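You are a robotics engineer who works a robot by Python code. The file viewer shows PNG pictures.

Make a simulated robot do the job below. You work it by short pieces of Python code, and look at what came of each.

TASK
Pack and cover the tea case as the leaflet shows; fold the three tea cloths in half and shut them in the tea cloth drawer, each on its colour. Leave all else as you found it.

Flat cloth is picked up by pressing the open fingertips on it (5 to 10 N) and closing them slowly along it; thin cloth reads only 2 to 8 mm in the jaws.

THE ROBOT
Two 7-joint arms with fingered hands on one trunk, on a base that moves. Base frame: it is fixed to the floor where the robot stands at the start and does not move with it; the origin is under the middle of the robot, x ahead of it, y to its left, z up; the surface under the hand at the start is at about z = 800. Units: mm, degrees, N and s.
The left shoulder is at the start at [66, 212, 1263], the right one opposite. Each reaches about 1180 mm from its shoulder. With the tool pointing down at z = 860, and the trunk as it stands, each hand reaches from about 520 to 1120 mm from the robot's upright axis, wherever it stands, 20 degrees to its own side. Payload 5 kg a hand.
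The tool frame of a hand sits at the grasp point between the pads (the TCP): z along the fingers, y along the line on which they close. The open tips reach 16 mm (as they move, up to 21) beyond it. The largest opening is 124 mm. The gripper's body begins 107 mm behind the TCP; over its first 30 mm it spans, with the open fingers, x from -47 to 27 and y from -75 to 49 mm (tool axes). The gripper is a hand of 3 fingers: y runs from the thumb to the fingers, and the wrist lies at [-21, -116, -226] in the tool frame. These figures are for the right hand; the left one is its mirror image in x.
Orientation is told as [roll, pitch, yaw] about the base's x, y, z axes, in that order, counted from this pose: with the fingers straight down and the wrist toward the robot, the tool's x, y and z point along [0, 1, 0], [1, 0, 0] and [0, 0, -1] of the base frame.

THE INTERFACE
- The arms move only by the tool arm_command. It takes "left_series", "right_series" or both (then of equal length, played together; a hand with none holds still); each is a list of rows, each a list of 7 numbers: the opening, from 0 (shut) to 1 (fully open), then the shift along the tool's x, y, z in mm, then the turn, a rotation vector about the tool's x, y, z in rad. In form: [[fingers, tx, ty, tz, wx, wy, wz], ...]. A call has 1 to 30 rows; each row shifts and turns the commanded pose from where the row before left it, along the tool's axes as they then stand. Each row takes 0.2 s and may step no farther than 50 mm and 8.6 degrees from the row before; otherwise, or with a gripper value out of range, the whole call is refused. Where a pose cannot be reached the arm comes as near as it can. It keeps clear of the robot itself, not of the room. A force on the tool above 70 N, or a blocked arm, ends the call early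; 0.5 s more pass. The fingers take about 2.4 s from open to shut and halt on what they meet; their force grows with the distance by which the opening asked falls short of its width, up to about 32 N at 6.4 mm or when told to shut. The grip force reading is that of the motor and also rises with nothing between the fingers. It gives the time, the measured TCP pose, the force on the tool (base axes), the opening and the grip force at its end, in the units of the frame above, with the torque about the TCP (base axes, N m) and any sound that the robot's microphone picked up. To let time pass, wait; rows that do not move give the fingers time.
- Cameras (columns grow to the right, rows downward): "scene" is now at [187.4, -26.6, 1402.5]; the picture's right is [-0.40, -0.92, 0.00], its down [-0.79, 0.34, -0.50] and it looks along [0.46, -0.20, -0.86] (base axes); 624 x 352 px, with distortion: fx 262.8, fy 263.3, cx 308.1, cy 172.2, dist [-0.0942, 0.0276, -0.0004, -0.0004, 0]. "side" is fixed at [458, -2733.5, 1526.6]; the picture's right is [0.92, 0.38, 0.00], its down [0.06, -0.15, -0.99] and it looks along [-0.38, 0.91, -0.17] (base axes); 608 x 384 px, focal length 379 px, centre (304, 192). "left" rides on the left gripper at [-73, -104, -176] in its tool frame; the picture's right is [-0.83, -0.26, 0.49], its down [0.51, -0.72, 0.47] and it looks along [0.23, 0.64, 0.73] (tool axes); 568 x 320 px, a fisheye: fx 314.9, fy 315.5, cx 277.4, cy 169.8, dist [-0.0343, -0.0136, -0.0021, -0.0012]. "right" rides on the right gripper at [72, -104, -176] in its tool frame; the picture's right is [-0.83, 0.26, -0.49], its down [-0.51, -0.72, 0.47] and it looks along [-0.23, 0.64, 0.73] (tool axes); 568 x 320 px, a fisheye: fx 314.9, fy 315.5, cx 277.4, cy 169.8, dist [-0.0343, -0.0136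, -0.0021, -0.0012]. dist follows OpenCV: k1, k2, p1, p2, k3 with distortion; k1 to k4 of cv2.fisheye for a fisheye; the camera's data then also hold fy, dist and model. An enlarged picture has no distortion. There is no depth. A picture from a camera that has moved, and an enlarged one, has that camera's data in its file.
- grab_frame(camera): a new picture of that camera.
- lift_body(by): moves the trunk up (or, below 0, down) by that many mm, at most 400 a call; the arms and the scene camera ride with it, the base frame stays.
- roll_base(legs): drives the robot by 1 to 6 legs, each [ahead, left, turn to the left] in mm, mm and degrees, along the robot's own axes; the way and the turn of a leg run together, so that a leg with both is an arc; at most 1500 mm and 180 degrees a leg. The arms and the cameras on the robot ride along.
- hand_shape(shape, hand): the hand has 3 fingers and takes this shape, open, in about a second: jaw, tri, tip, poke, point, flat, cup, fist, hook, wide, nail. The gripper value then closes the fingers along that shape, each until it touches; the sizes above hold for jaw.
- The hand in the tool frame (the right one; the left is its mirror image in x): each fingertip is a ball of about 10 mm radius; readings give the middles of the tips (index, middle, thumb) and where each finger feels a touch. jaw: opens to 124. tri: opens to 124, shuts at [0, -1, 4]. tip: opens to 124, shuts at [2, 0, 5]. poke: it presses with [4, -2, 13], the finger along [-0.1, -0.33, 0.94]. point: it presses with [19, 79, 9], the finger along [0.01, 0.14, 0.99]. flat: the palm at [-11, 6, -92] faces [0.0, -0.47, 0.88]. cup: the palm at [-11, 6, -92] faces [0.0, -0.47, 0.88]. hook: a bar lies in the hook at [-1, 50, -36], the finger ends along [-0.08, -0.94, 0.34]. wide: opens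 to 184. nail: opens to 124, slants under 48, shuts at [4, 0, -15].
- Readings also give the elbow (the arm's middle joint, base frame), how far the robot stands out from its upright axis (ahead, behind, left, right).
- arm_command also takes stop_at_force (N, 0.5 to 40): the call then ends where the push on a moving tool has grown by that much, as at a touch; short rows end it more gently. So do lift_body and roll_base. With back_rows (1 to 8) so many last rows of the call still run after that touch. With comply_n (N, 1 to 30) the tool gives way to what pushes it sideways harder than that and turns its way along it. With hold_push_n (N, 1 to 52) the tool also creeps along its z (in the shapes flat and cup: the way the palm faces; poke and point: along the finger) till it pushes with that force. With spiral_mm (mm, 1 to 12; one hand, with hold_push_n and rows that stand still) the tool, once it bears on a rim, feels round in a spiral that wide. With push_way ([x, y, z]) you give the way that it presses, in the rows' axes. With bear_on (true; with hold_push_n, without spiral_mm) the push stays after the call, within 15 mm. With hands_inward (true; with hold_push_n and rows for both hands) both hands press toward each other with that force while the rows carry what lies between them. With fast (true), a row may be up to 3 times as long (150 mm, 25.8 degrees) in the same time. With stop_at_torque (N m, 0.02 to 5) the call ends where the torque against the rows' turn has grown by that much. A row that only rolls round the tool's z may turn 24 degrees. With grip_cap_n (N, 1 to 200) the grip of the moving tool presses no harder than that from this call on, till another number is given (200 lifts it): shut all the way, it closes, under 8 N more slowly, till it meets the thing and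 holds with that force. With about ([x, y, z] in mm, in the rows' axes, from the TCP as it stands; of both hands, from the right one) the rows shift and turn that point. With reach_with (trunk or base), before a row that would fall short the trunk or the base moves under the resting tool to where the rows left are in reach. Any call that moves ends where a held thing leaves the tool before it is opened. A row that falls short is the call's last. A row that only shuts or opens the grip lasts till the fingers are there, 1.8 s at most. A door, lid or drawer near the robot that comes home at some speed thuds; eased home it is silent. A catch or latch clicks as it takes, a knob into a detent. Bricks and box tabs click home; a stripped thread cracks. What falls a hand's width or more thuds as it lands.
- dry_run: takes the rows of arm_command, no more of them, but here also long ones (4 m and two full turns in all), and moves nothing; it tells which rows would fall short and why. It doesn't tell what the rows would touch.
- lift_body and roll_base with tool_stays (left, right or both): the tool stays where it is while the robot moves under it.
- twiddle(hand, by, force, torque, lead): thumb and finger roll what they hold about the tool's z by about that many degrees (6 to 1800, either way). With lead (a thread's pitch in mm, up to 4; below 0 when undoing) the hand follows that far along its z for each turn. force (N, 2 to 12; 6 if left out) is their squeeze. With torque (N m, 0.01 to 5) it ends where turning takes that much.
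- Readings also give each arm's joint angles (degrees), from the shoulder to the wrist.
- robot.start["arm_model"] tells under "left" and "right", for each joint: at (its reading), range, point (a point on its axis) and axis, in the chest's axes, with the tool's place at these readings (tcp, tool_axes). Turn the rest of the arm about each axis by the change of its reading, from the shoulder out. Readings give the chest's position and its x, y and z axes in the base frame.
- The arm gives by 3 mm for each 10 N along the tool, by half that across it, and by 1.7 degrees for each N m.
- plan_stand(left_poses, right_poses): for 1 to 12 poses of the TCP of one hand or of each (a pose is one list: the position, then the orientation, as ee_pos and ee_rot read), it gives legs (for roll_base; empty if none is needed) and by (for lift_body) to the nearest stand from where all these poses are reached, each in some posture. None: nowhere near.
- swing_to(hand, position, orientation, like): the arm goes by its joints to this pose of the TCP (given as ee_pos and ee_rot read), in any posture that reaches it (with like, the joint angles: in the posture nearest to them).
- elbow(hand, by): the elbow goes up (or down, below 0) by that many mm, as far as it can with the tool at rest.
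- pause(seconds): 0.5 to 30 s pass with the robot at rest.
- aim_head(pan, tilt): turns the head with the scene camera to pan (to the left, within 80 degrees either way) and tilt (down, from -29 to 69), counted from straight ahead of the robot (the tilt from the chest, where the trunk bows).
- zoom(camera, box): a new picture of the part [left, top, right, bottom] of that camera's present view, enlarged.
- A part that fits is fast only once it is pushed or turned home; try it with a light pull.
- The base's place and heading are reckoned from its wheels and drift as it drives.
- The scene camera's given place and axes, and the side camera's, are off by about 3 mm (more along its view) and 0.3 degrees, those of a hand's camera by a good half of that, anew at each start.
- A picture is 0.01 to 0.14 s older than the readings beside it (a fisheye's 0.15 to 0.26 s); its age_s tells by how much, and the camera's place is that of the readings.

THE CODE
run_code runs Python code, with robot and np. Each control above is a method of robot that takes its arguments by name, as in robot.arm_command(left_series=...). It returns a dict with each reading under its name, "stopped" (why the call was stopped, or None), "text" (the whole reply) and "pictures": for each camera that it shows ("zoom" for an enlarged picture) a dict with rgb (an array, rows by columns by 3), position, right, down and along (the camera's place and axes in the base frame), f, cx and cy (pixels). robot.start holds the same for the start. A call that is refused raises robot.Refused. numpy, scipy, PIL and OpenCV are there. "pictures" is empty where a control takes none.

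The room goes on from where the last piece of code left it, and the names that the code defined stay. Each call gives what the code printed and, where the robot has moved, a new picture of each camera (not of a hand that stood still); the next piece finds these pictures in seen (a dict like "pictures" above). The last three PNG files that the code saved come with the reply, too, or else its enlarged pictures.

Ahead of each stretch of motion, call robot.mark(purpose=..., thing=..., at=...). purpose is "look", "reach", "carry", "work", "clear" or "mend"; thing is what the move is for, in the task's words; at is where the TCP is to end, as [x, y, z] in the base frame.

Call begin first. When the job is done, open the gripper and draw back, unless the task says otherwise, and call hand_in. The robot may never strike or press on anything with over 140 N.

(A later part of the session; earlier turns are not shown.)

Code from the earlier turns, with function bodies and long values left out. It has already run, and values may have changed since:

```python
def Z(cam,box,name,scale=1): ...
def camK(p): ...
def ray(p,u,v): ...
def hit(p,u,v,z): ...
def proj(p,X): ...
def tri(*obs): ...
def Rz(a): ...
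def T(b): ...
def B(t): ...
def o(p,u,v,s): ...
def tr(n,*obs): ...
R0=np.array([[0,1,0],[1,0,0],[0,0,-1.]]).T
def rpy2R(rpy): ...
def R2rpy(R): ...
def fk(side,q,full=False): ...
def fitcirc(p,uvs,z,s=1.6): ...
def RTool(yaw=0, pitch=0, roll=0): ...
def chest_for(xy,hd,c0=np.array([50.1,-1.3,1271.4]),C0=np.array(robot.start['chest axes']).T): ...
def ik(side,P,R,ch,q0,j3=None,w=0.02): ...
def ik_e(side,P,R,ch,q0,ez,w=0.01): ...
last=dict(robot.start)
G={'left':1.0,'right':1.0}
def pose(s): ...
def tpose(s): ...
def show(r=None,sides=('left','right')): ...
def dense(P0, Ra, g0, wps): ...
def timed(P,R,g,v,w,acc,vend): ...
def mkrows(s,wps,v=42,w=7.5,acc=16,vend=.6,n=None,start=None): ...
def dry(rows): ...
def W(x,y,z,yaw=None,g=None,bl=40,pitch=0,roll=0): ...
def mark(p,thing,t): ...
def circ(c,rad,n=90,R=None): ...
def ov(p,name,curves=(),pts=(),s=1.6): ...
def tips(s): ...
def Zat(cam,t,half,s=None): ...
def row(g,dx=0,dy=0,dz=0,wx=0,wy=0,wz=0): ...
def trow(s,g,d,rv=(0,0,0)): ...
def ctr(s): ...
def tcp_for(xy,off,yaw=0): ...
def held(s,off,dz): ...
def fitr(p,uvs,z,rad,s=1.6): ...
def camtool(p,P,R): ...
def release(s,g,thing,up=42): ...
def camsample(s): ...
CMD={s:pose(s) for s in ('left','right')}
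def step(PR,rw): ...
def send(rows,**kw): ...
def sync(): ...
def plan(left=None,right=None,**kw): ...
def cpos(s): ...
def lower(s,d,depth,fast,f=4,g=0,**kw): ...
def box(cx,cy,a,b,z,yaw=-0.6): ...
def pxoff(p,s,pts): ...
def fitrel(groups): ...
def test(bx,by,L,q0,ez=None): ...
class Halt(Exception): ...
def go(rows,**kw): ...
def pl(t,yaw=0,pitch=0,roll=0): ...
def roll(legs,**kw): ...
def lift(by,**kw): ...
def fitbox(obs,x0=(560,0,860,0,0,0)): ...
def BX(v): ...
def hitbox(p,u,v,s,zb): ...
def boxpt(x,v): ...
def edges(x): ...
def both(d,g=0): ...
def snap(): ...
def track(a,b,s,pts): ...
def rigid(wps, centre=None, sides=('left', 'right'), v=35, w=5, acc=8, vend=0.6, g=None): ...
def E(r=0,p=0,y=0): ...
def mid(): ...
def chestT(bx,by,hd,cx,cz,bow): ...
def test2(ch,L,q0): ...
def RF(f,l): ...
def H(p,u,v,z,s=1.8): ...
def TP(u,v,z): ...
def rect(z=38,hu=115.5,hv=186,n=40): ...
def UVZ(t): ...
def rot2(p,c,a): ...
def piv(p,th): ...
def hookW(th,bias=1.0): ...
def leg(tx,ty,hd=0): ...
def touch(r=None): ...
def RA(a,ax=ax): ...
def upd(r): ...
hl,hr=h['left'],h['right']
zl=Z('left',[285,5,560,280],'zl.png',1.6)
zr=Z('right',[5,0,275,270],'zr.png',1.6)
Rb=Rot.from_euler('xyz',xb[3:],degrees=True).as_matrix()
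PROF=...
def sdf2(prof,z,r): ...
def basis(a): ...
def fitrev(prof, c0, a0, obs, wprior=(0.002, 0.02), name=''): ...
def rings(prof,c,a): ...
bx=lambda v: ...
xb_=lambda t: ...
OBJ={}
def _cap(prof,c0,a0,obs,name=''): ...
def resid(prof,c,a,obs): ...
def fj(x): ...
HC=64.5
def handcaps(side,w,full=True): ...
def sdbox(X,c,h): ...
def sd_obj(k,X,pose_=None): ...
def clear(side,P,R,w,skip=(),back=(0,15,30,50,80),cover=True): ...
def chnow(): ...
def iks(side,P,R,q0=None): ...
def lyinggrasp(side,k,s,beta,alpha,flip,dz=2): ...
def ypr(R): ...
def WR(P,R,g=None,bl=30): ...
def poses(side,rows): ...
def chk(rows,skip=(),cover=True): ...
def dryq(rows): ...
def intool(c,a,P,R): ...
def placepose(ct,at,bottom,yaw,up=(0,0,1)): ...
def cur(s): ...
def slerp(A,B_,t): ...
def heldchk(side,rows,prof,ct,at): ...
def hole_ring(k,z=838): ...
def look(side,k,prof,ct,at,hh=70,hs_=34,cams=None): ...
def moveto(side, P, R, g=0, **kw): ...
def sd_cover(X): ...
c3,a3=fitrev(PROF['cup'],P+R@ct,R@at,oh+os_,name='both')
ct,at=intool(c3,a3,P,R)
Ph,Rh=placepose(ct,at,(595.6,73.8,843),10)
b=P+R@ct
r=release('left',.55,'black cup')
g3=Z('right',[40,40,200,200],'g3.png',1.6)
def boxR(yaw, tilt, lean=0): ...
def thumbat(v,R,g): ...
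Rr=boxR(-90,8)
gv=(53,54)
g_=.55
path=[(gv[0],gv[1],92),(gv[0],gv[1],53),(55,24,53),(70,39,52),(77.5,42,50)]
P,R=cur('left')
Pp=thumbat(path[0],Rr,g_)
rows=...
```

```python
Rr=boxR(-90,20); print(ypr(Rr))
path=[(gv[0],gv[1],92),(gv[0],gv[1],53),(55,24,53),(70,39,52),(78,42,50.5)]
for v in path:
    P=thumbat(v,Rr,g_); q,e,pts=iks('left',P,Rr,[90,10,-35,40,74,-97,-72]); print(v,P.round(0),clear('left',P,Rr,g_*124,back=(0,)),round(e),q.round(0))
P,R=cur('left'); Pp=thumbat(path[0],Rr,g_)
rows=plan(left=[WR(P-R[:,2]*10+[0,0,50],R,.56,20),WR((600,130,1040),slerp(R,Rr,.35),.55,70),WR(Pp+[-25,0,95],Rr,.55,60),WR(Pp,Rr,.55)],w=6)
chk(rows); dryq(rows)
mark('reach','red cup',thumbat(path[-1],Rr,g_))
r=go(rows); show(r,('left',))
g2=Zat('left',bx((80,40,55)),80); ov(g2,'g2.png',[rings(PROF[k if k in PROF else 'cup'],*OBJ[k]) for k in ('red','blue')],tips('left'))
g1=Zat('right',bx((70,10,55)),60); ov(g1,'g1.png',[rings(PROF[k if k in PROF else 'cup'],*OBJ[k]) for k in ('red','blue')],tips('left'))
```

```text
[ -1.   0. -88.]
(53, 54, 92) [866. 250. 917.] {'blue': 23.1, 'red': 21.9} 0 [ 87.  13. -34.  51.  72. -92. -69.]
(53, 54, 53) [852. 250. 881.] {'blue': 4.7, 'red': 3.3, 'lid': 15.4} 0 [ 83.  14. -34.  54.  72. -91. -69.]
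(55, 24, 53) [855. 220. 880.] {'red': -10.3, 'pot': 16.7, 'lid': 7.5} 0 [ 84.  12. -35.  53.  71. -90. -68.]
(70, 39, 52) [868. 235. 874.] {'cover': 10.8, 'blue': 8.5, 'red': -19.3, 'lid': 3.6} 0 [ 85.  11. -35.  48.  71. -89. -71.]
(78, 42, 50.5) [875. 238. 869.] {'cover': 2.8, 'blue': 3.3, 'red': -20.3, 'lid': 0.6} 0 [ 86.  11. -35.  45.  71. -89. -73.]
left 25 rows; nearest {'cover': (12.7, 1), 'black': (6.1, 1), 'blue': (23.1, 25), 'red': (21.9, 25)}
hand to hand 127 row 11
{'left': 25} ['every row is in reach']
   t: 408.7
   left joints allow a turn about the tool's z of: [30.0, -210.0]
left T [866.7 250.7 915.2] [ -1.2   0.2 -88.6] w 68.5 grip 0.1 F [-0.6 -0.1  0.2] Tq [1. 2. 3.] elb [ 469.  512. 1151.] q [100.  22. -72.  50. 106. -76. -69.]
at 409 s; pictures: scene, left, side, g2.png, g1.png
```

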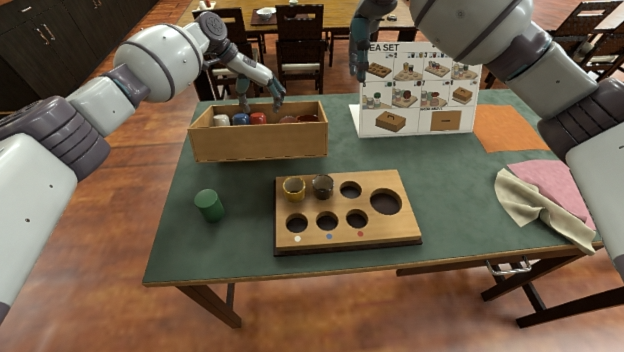

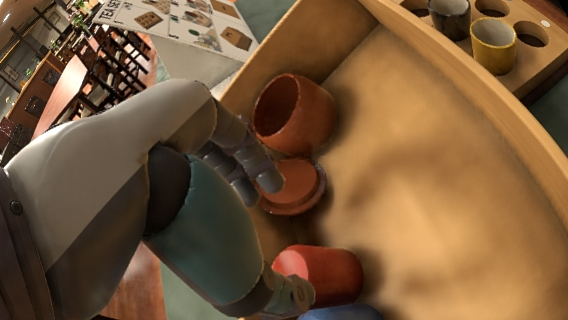

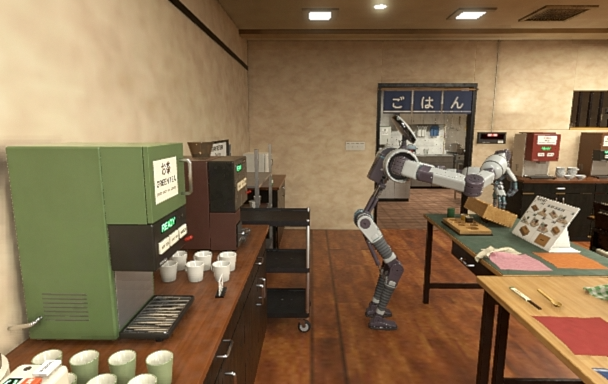

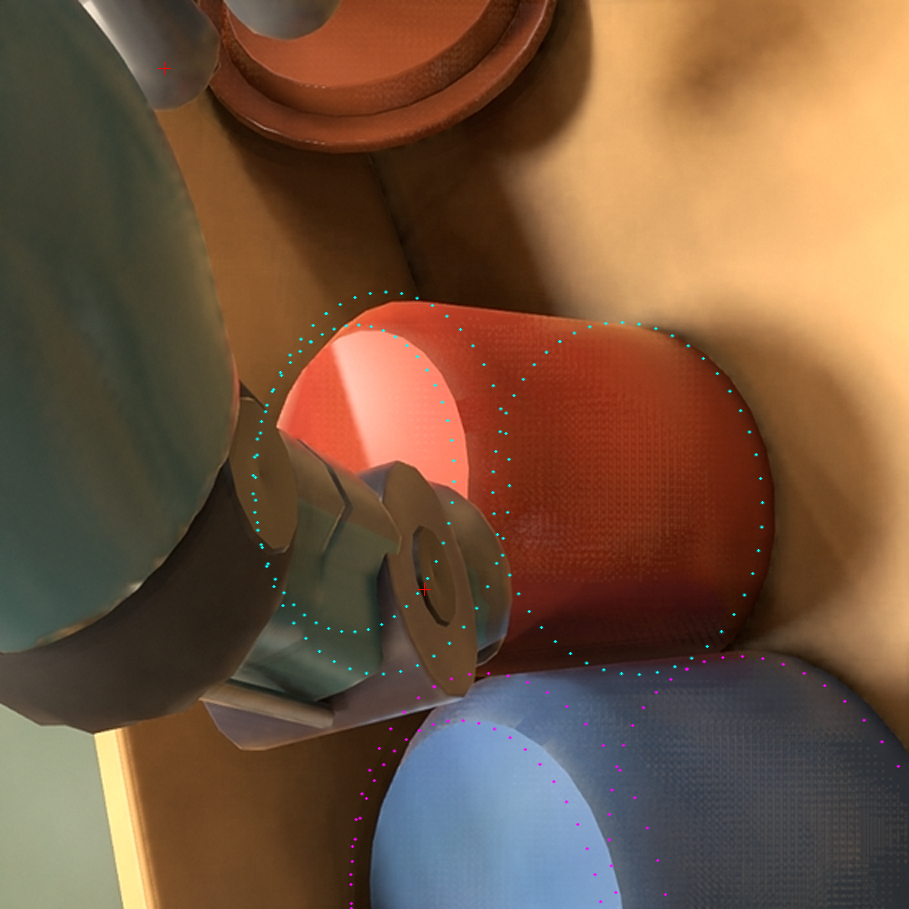

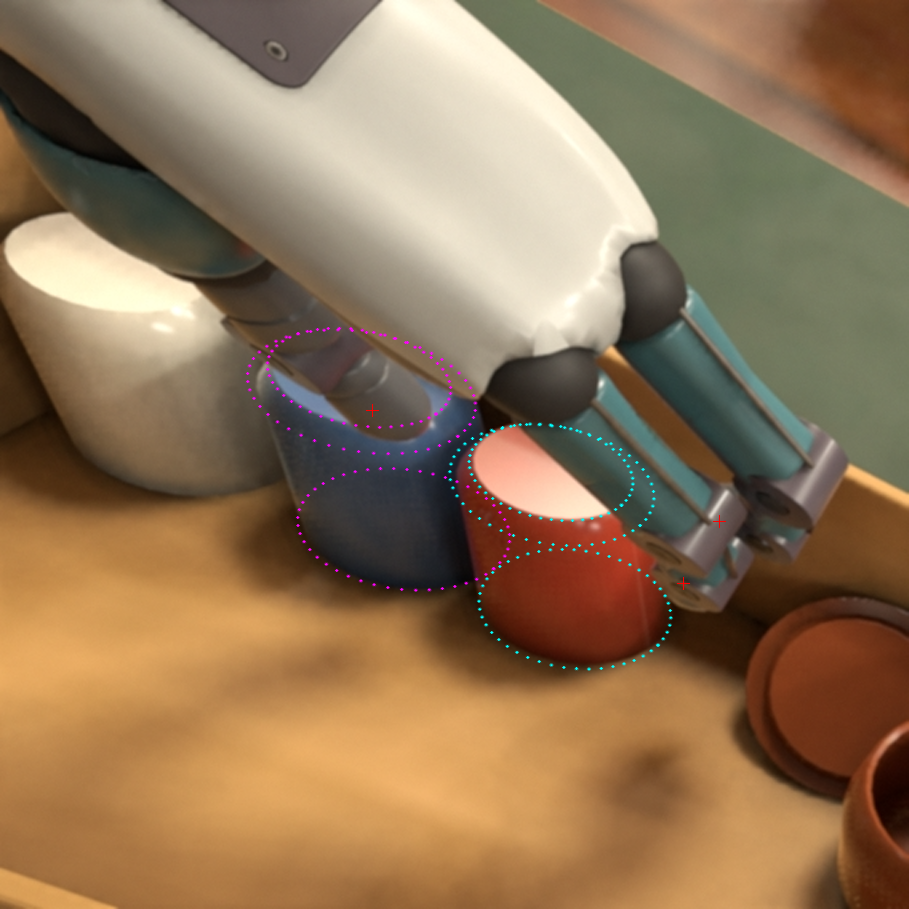

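```python
CMD['left']=pose('left'); dv=np.array([-2,0,-1.])
pw=[(53,54,53),(55,24,53),(69,39,52.5),(78,41.5,52)]
rows=plan(left=[WR(thumbat(np.array(v)+dv,Rr,g_),Rr,g_,5) for v in pw],v=9,acc=4); print(len(rows['left']))
r=send(rows,stop_at_force=5); show(r,('left',)); touch(); print([xb_(T(t)) for t in tips('left')])
g2=Zat('left',bx((80,5,50)),85); ov(g2,'g2.png',[rings(PROF['cup'],bx((80,-2,65.5)),-Rb[:,2])],tips('left'))
g1=Zat('right',bx((70,0,55)),55); ov(g1,'g1.png',[rings(PROF['cup'],bx((81,-2,66)),-Rb[:,2])],tips('left'))
```

```text
13
STOPPED stopped in row 10 (left hand): the force on the tool changed by as much as was asked; the commanded pose now lies on the row's line, as far along as the tool got
   t: 412.3
   left joints allow a turn about the tool's z of: [30.0, -210.0]
   stopped in row 10 (left hand): the force on the tool changed by as much as was asked; the commanded pose now lies on the row's line, as far along as the tool got
left T [854.7 224.5 880.8] [ -1.2   0.4 -88.2] w 68.7 grip 0.0 F [-4.5  1.4  2.2] Tq [13.  3. 21.] elb [ 469.  508. 1132.] q [ 97.  22. -73.  53. 104. -73. -67.]
left touch [None, None, [6.4, -45.7, 11.5]]
right touch None
[array([ 47.8, -60. ,  48.6]), array([ 69.8, -59. ,  57.3]), array([53. , 29. , 52.6])]
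at 412 s; pictures: scene, left, side, g2.png, g1.png
```

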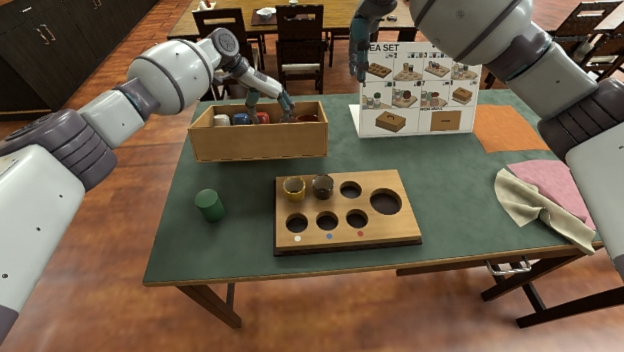

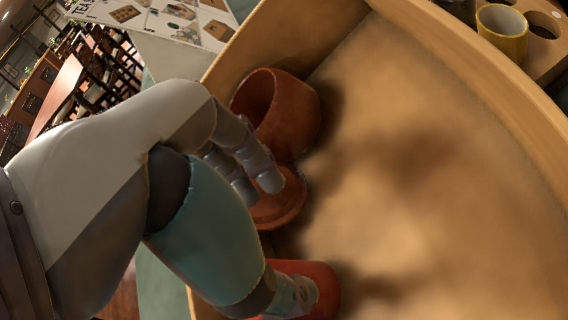

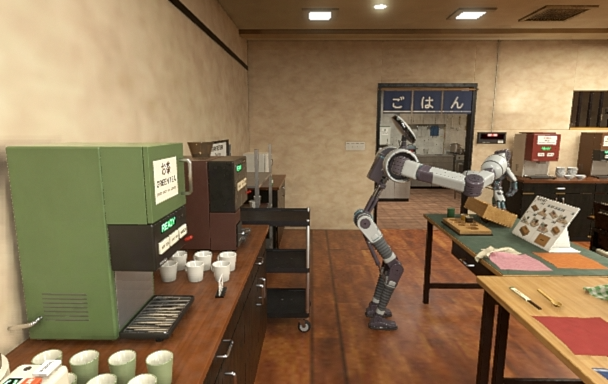

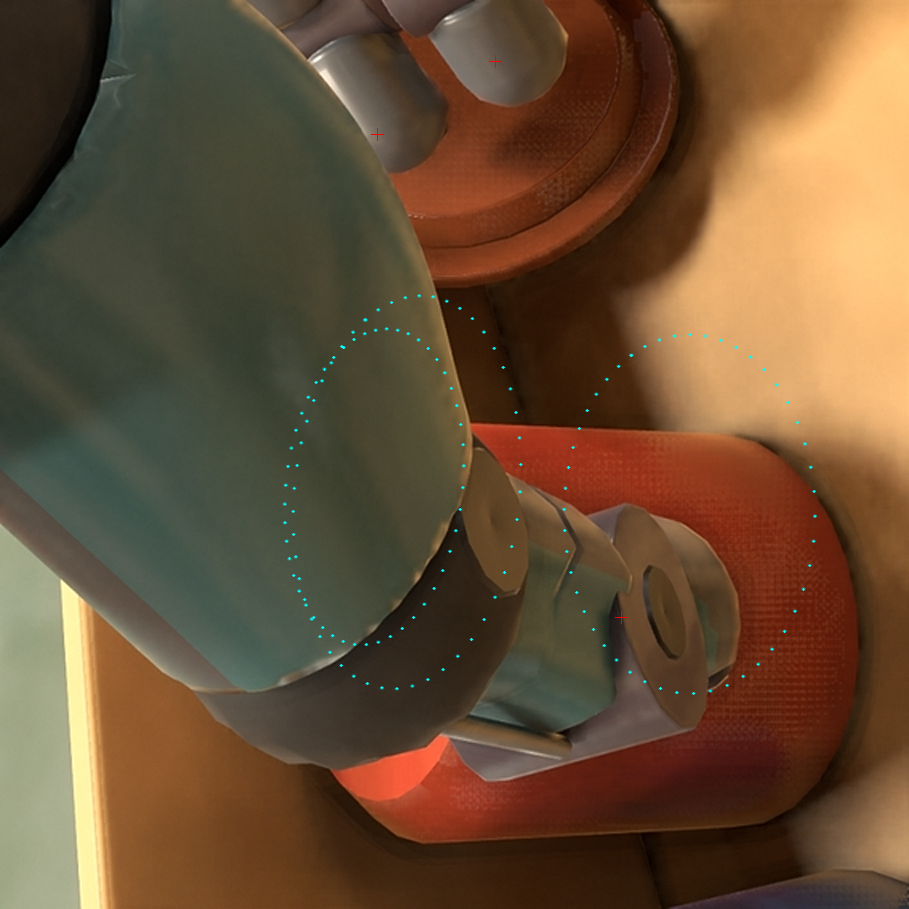

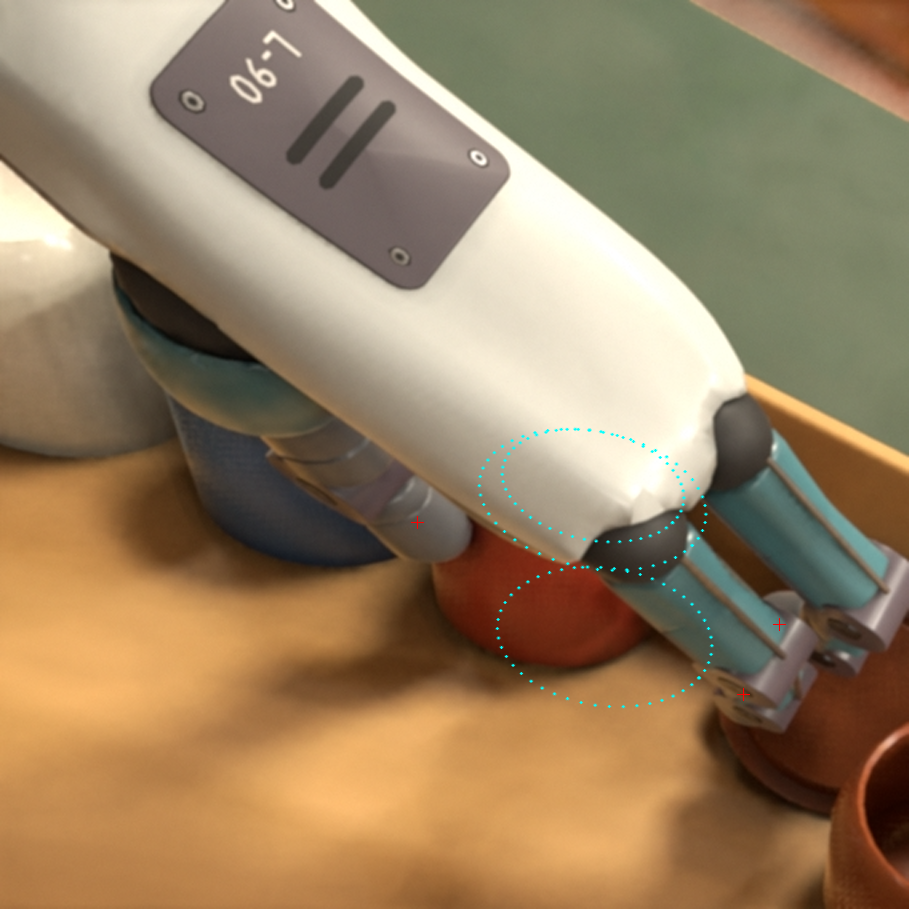

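```python
ob_=[(g2,1.6,[(480,424),(600,430),(730,436),(800,470),(845,560),(859,660),(835,760),(770,822),(650,831),(430,843),(385,825),(335,772)])]
c,a=fitrev(PROF['cup'],bx((80,17,65.5)),-Rb[:,2],ob_,wprior=(.002,1),name='red'); print(xb_(c))
c2,a2=fitrev(PROF['cup'],bx((80,17,65.5)),-Rb[:,2],ob_+[(g1,1.6,[(434,570),(450,622),(510,659),(570,666),(630,648)])],wprior=(.002,1),name='red'); print(xb_(c2))
OBJ['red']=(c,a)
```

```text
red bottom [882.5, 258.3, 878.8] axis [-0.362, -0.009, -0.932] rms 0.40 max 0.7
[81.1 17.3 65.1]
red bottom [883.8, 257.6, 877.3] axis [-0.361, -0.008, -0.932] rms 1.25 max 2.7
[82.8 16.6 64.1]
at 412 s; pictures: none, as the robot has not moved
```

```python
CMD['left']=pose('left'); mark('mend','red cup',thumbat((78,41,51),Rr,g_))
rows=plan(left=[WR(thumbat(v,Rr,g_),Rr,g_,4) for v in [(48,36,54),(57,49,66),(66,50,72),(76,49,71)]],v=12,acc=5)
r=go(rows); show(r,('left',)); print(xb_(T(tips('left')[2])))
rows=plan(left=[WR(thumbat(v,Rr,g_),Rr,g_,3) for v in [(77.5,41,65),(78,35,57),(77.5,40.5,51.5)]],v=6,acc=4); print(len(rows['left']))
r=send(rows,stop_at_force=4); show(r,('left',)); touch(); print([xb_(T(t)) for t in tips('left')])
g2=Zat('left',bx((80,5,50)),85); ov(g2,'g2.png',[rings(PROF['cup'],bx((81,-2,65.5)),-Rb[:,2])],tips('left'))
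g1=Zat('right',bx((70,0,55)),55); ov(g1,'g1.png',[rings(PROF['cup'],bx((81,-2,66)),-Rb[:,2])],tips('left'))
```

```text
t: 414.2
   left joints allow a turn about the tool's z of: [20.0, -200.0]
left T [881.9 243.5 888.1] [ -0.9  -0.4 -88.8] w 68.7 grip 0.0 F [0.1 0.4 0.5] Tq [ 1. -1.  2.] elb [ 480.  482. 1141.] q [ 99.  18. -71.  44. 105. -76. -74.]
[78.4 48.7 70.1]
7
   t: 416.2
   left joints allow a turn about the tool's z of: [20.0, -200.0]
left T [876.  236.2 868.4] [ -0.9  -0.5 -88.8] w 68.2 grip 0.0 F [-0.8 -0.8  1.2] Tq [-6. -1. -7.] elb [ 478.  478. 1134.] q [ 97.  18. -71.  44. 105. -75. -74.]
left touch [[-1.4, 48.4, 15.2], None, None]
right touch None
[array([ 71.9, -48.9,  45.2]), array([ 93.8, -48.1,  54. ]), array([80. , 40.1, 50. ])]
at 416 s; pictures: scene, left, side, g2.png, g1.png
```

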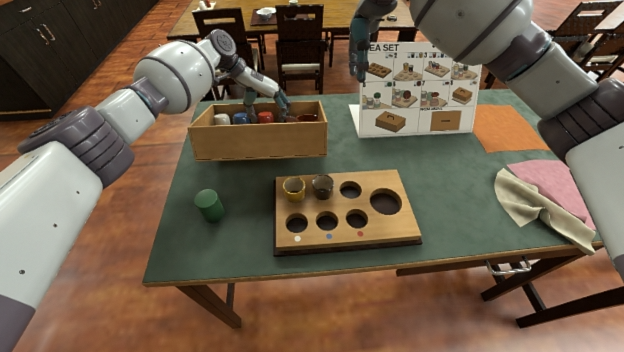

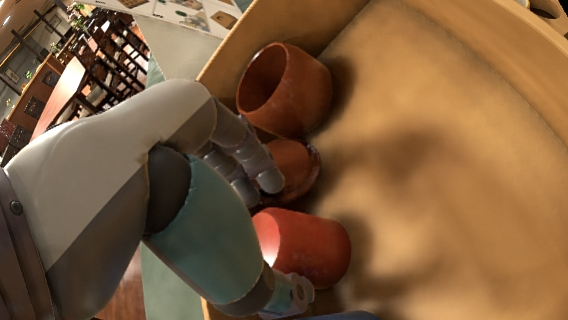

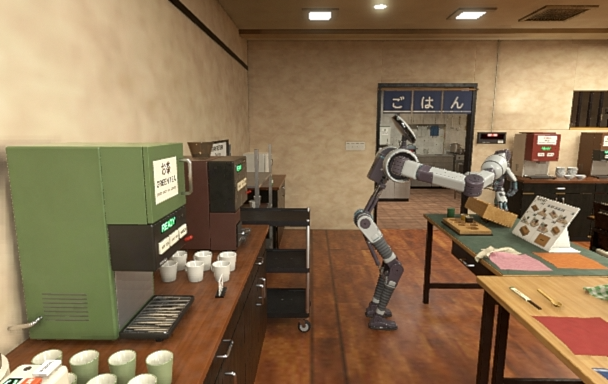

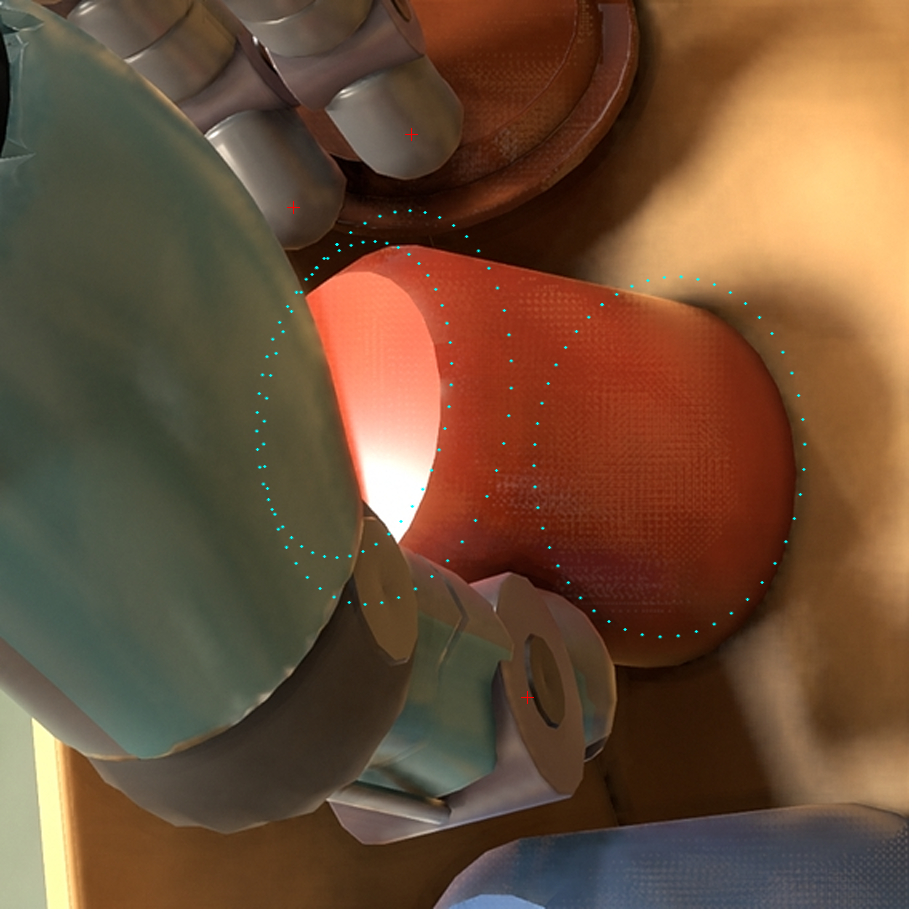

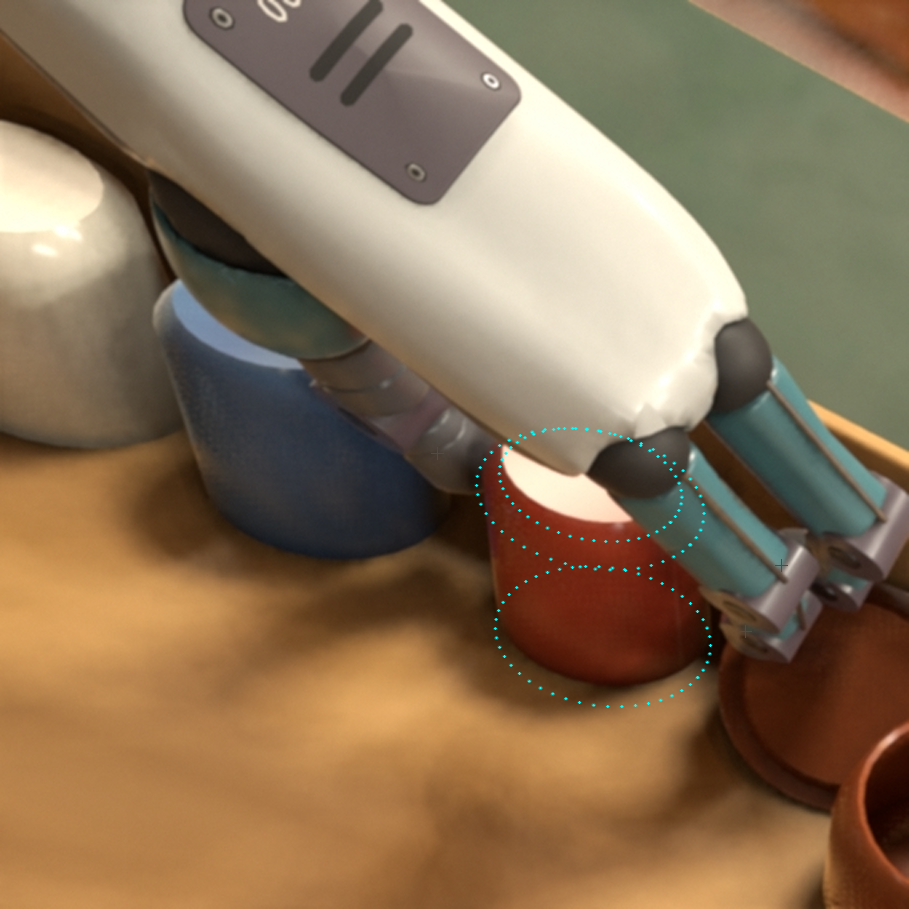

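```python
ob_=[(g2,1.6,[(310,293),(370,252),(420,246),(560,277),(700,305),(765,360),(795,460),(780,570),(730,640),(650,667)]),(g2,1.6,[(345,272),(400,285),(435,345),(440,430),(420,505)],PROF['cup'][0])]
c,a=fitrev(PROF['cup'],bx((82,3,65.5)),-Rb[:,2],ob_,wprior=(.002,1),name='red'); print(xb_(c)); OBJ['red']=(c,a)
P,R=cur('left'); print(intool(c,a,P,R))
r=go({'left':[trow('left',.5,Rb@[.5,3.5,1.5]),trow('left',.46,Rb@[0,3,0]),row(0),row(0),row(0)]},grip_cap_n=7); show(r,('left',)); touch()
g2=Zat('left',bx((80,5,45)),85); ov(g2,'g2.png',[rings(PROF['cup'],*OBJ['red'])],tips('left'))
```

```text
red bottom [886.0, 242.4, 878.4] axis [-0.36, -0.007, -0.933] rms 0.28 max 0.7
[84.1  1.3 65.8]
(array([ 10. ,  -5.9, -10.2]), array([-0.3, -0. ,  0.9]))
   t: 418.6
   left joints allow a turn about the tool's z of: [20.0, -200.0]
left T [877.4 241.7 868.6] [ -0.8  -0.4 -88.7] w 44.1 grip 7.0 F [-0.9  0.  -0.2] Tq [-0.  2.  3.] elb [ 476.  481. 1128.] q [ 97.  18. -70.  44. 104. -75. -74.]
left touch [[-6.2, 21.4, 6.4], [13.1, 21.1, 3.9], [1.8, -27.8, 5.1]]
right touch None
at 419 s; pictures: scene, left, side, g2.png
```

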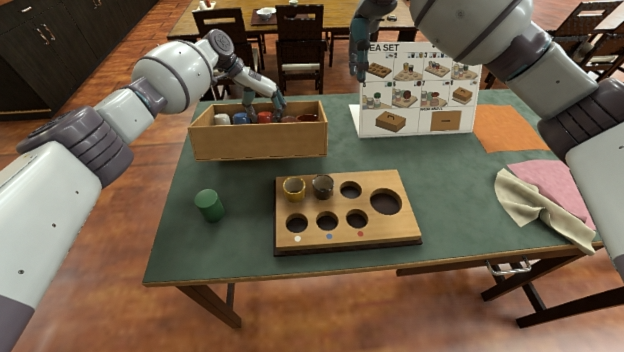

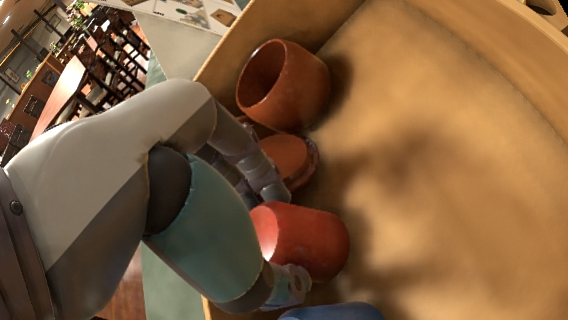

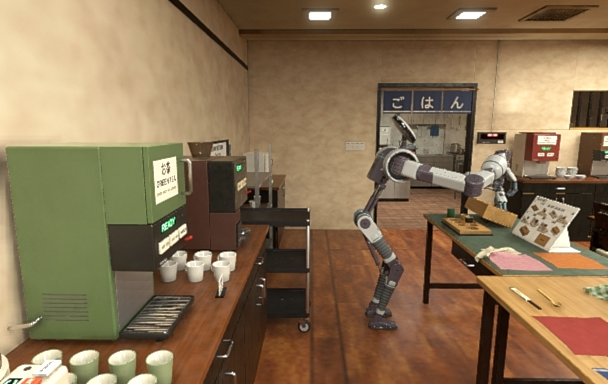

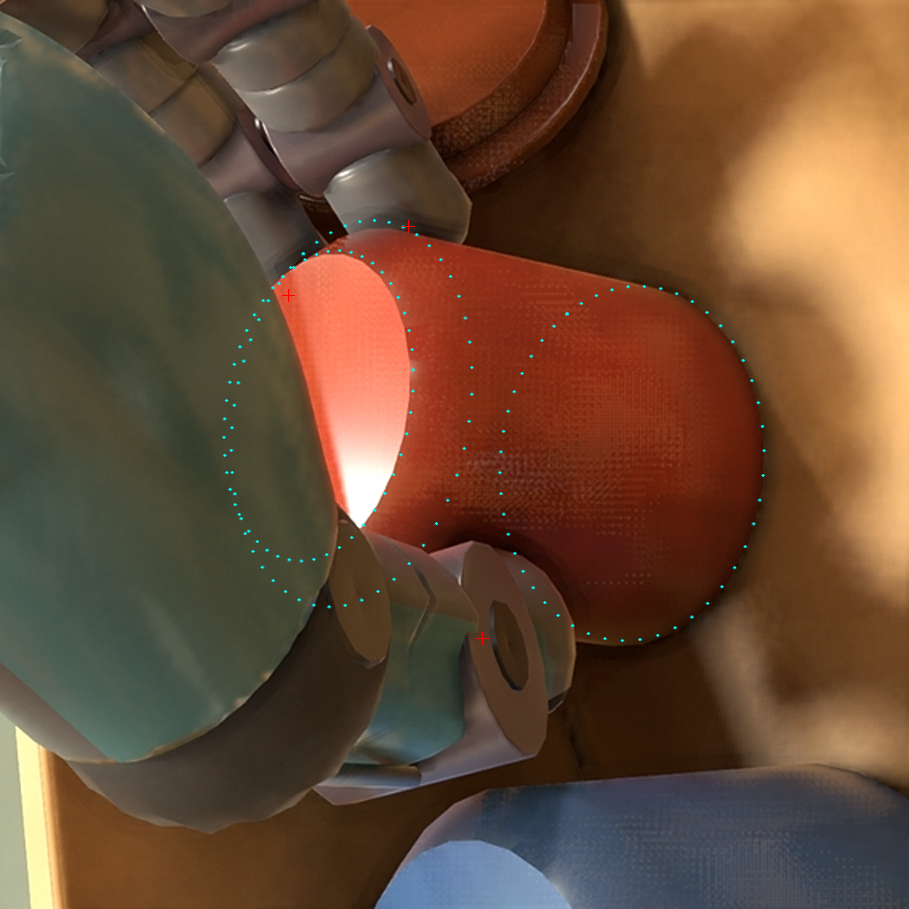

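```python
P,R=cur('left'); c,a=OBJ.pop('red'); ctL,atL=intool(c+R[:,1]*-1,a,P,R); print(ctL,atL*100)
def holdpose(ct,at,bottom,a,yv):
    e3=at/np.linalg.norm(at); e1=np.array([0,1.,0])-e3*e3[1]; e1/=np.linalg.norm(e1)
    E3=np.array(a,float)/np.linalg.norm(a); E1=np.array(yv,float); E1=E1-E3*(E1@E3); E1/=np.linalg.norm(E1)
    R=np.stack([E1,np.cross(E3,E1),E3],1)@np.stack([e1,np.cross(e3,e1),e3],1).T
    return np.array(bottom,float)-R@ct,R
def armclear(pts):
    w,e=pts[5],pts[3]; u=(e-w)/np.linalg.norm(e-w); X=np.array([w+u*d for d in (0,50,110,170,230,300,370,443)]); rr=np.array([52,55,72,82,72,55,55,68])
    d={'cover':(sd_cover(X)-rr).min(),'table':(sdbox(X,np.array([755,-175,785.]),np.array([360,690,15.]))-rr).min(),**{k:(sd_obj(k,X)-rr).min() for k in OBJ}}
    return {k:round(float(v)) for k,v in d.items() if v<40}
def hh(PL,RL,wl,PR,RR,wr):
    a_,ra,_=handcaps('left',wl); b_,rb,_=handcaps('right',wr); return round(float((np.linalg.norm((PL+a_@RL.T)[:,None]-(PR+b_@RR.T)[None],axis=2)-ra[:,None]-rb[None]).min()),1)
CTR,ATR=np.array([-3.5,.5,HC-11]),np.array([0,0,-1.])
for eps in (15,30):
  for yl,yr in (((1,0,0),(1,0,0)),((1,0,.4),(1,0,-.4)),((1,0,0),(1,0,-.8)),((1,0,-.4),(1,0,.4))):
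    a=np.array([0,-np.cos(np.radians(eps)),np.sin(np.radians(eps))]); b=np.array([600,140,1010.])
    PL,RL=holdpose(ctL,atL,b,a,yl); PR,RR=holdpose(CTR,ATR,b,a,yr)
    ql,el,pl_=iks('left',PL,RL,[55,50,-50,110,60,-30,20]); qr,er,pr_=iks('right',PR,RR,[55,50,-50,110,60,-30,20])
    print(eps,yl,yr,'hh',hh(PL,RL,54,PR,RR,75),hh(PL,RL,70,PR,RR,56)); print('   L',round(el),ql.round(0),pl_[3].round(0),pl_[5].round(0),clear('left',PL,RL,70,back=(0,50)),armclear(pl_)); print('   R',round(er),qr.round(0),pr_[3].round(0),pr_[5].round(0),clear('right',PR,RR,75,back=(0,50)),armclear(pr_))
```

```text
[ 8.5 -1.5 -9.9] [-34.7  -0.7  93.8]
15 (1, 0, 0) (1, 0, 0) hh 10.1 10.4
   L 0 [ 39.  36. -30. 122.  66. -27.  64.] [152. 617. 886.] [ 484.  355. 1017.] {} {}
   R 0 [ 36.  47. -21. 127.  63. -32.  69.] [ 167. -416.  938.] [ 484. -134. 1065.] {} {}
15 (1, 0, 0.4) (1, 0, -0.4) hh 19.2 19.3
   L 0 [ 38.  38. -35. 120.  75.  -7.  37.] [140. 628. 891.] [469. 343. 973.] {} {}
   R 0 [ 40.  47. -22. 130.  59. -49.  94.] [ 193. -414.  945.] [ 485. -123. 1107.] {} {}
15 (1, 0, 0) (1, 0, -0.8) hh 18.6 18.7
   L 0 [ 39.  36. -30. 122.  66. -27.  64.] [152. 617. 886.] [ 484.  355. 1017.] {} {}
   R 0 [ 49.  50. -28. 129.  62. -57. 112.] [ 228. -431.  983.] [ 497. -115. 1137.] {} {}
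15 (1, 0, -0.4) (1, 0, 0.4) hh 11.6 11.3
   L 0 [ 50.  43. -37. 120.  75. -36.  81.] [202. 658. 942.] [ 515.  365. 1054.] {'cover': 23.6} {}
   R 0 [ 37.  50. -26. 123.  94. -17.  22.] [ 168. -431.  953.] [ 498. -145. 1026.] {} {}
30 (1, 0, 0) (1, 0, 0) hh 10.1 10.4
   L 0 [ 36.  34. -30. 118.  97. -16.  38.] [131. 601. 870.] [484. 350. 961.] {} {}
   R 0 [ 46.  48. -25. 131.  54. -49.  77.] [ 217. -422.  966.] [ 484. -110. 1134.] {} {}
30 (1, 0, 0.4) (1, 0, -0.4) hh 18.6 18.8
   L 0 [ 48.  45. -54. 116.  67.  18.  60.] [182. 665. 939.] [470. 329. 926.] {} {'caddy': 33}
   R 0 [ 52.  48. -28. 132.  52. -64.  97.] [ 249. -414.  976.] [ 484.  -91. 1168.] {} {}
30 (1, 0, 0) (1, 0, -0.8) hh 18.3 17.8
   L 0 [ 36.  34. -30. 118.  97. -16.  38.] [131. 601. 870.] [484. 350. 961.] {} {}
   R 0 [ 59.  48. -33. 132.  56. -73. 112.] [ 282. -413. 1000.] [ 494.  -76. 1194.] {} {}
30 (1, 0, -0.4) (1, 0, 0.4) hh 10.8 10.6
   L 0 [ 45.  42. -38. 116.  99. -22.  59.] [177. 650. 922.] [511. 367. 991.] {'cover': 17.4} {}
   R 0 [ 46.  53. -30. 128.  64. -30.  53.] [ 208. -448.  993.] [ 496. -129. 1102.] {} {}
at 419 s; pictures: none, as the robot has not moved
```

```python
aH=np.array([0,-np.cos(np.radians(18)),np.sin(np.radians(18))]); bH=np.array([590,130,1000.]); YL,YR=(1,0,-.1),(1,0,-.9)
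def tohandover(ct,at,prof,gR=.62,back=55,ctr=CTR,atr=ATR,a=aH,b=bH,rightvia=None,first=(-4,0,18)):
    PL,RL=holdpose(ct,at,b,a,YL); PR,RR=holdpose(ctr,atr,b,a,YR)
    sync(); G['left']=0; P0,R0c=cur('left'); Pr,Rr_=cur('right')
    Lw=[WR(P0+Rb@first,R0c,0,8),WR(P0+Rb@[-35,0,110],R0c,0,40),WR((770,(P0[1]+PL[1])/2+15,1080),slerp(R0c,RL,.35),0,70),WR((630,PL[1]+20,1060),slerp(R0c,RL,.85),0,50),WR(PL,RL,0)]
    Rw=(rightvia or [])+[WR(PR-RR[:,2]*(back+70),slerp(Rr_,RR,.85),gR,50),WR(PR-RR[:,2]*back,RR,gR)]
    rows=plan(left=Lw,right=Rw,v=32,w=6); chk(rows); heldchk('left',rows,prof,ct,at); dryq(rows); return rows,PL
rows,PL=tohandover(ctL,atL,PROF['cup'])
```

```text
left 26 rows; nearest {'cover': (3.1, 1), 'blue': (12.8, 1), 'lid': (18.1, 1)}
right 26 rows; nearest {}
hand to hand 70 row 26
held {'cover': (-2.8, 1), 'blue': (24.1, 1), 'lid': (17.2, 2)}
{'left': 26, 'right': 26} ['every row is in reach']
at 419 s; pictures: scene, side
```

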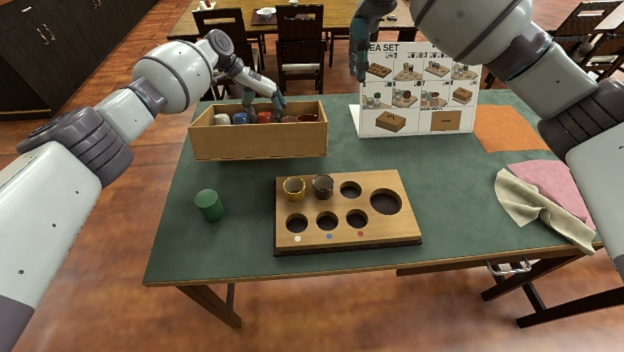

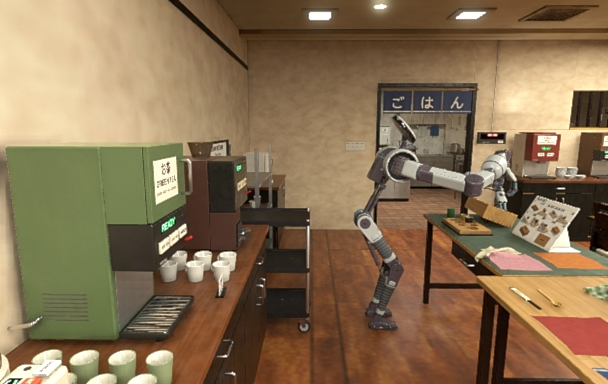

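```python
mark('carry','red cup',PL)
r=go(rows); show(r); touch()
def look3(ct,at,prof,side='left',zm=35):
    P,R=cur(side); c,a=P+R@ct,R@at; out=[]
    for i,(cam,hf) in enumerate([('left',80),('right',65),('scene',48)]):
        g=Zat(cam,c+a*zm,hf); ov(g,'g%d.png'%(i+1),[rings(prof,c,a)],tips('right'),s=1.8 if cam=='scene' else 1.6); out.append(g)
    return out
g1,g2,g3=look3(ctL,atL,PROF['cup'])
```

```text
t: 424.4
   left joints allow a turn about the tool's z of: [0.0, -170.0]
   right joints allow a turn about the tool's z of: [130.0, -40.0]
left T [ 591.9  120.  1009. ] [-87.6   5.2  -1.8] w 42.6 grip 6.7 F [ 0.6  0.1 -0.8] Tq [2. 0. 1.] elb [ 273.  727. 1105.] q [ 83.  56. -87. 122. 125.  12.  31.]
right T [ 592.2   28.1 1036.8] [ 66.6  38.2 -14.7] w 75.3 grip 0.1 F [-0.2 -0.3  0.7] Tq [-1.  0.  0.] elb [ 202. -491. 1059.] q [ 50.  62. -28. 130.  72. -54. 111.]
left touch [[-5.8, 19.6, 5.7], [13.0, 20.2, 3.7], [1.5, -27.9, 4.6]]
right touch None
at 424 s; pictures: scene, right, left, side, g1.png, g2.png, g3.png
```

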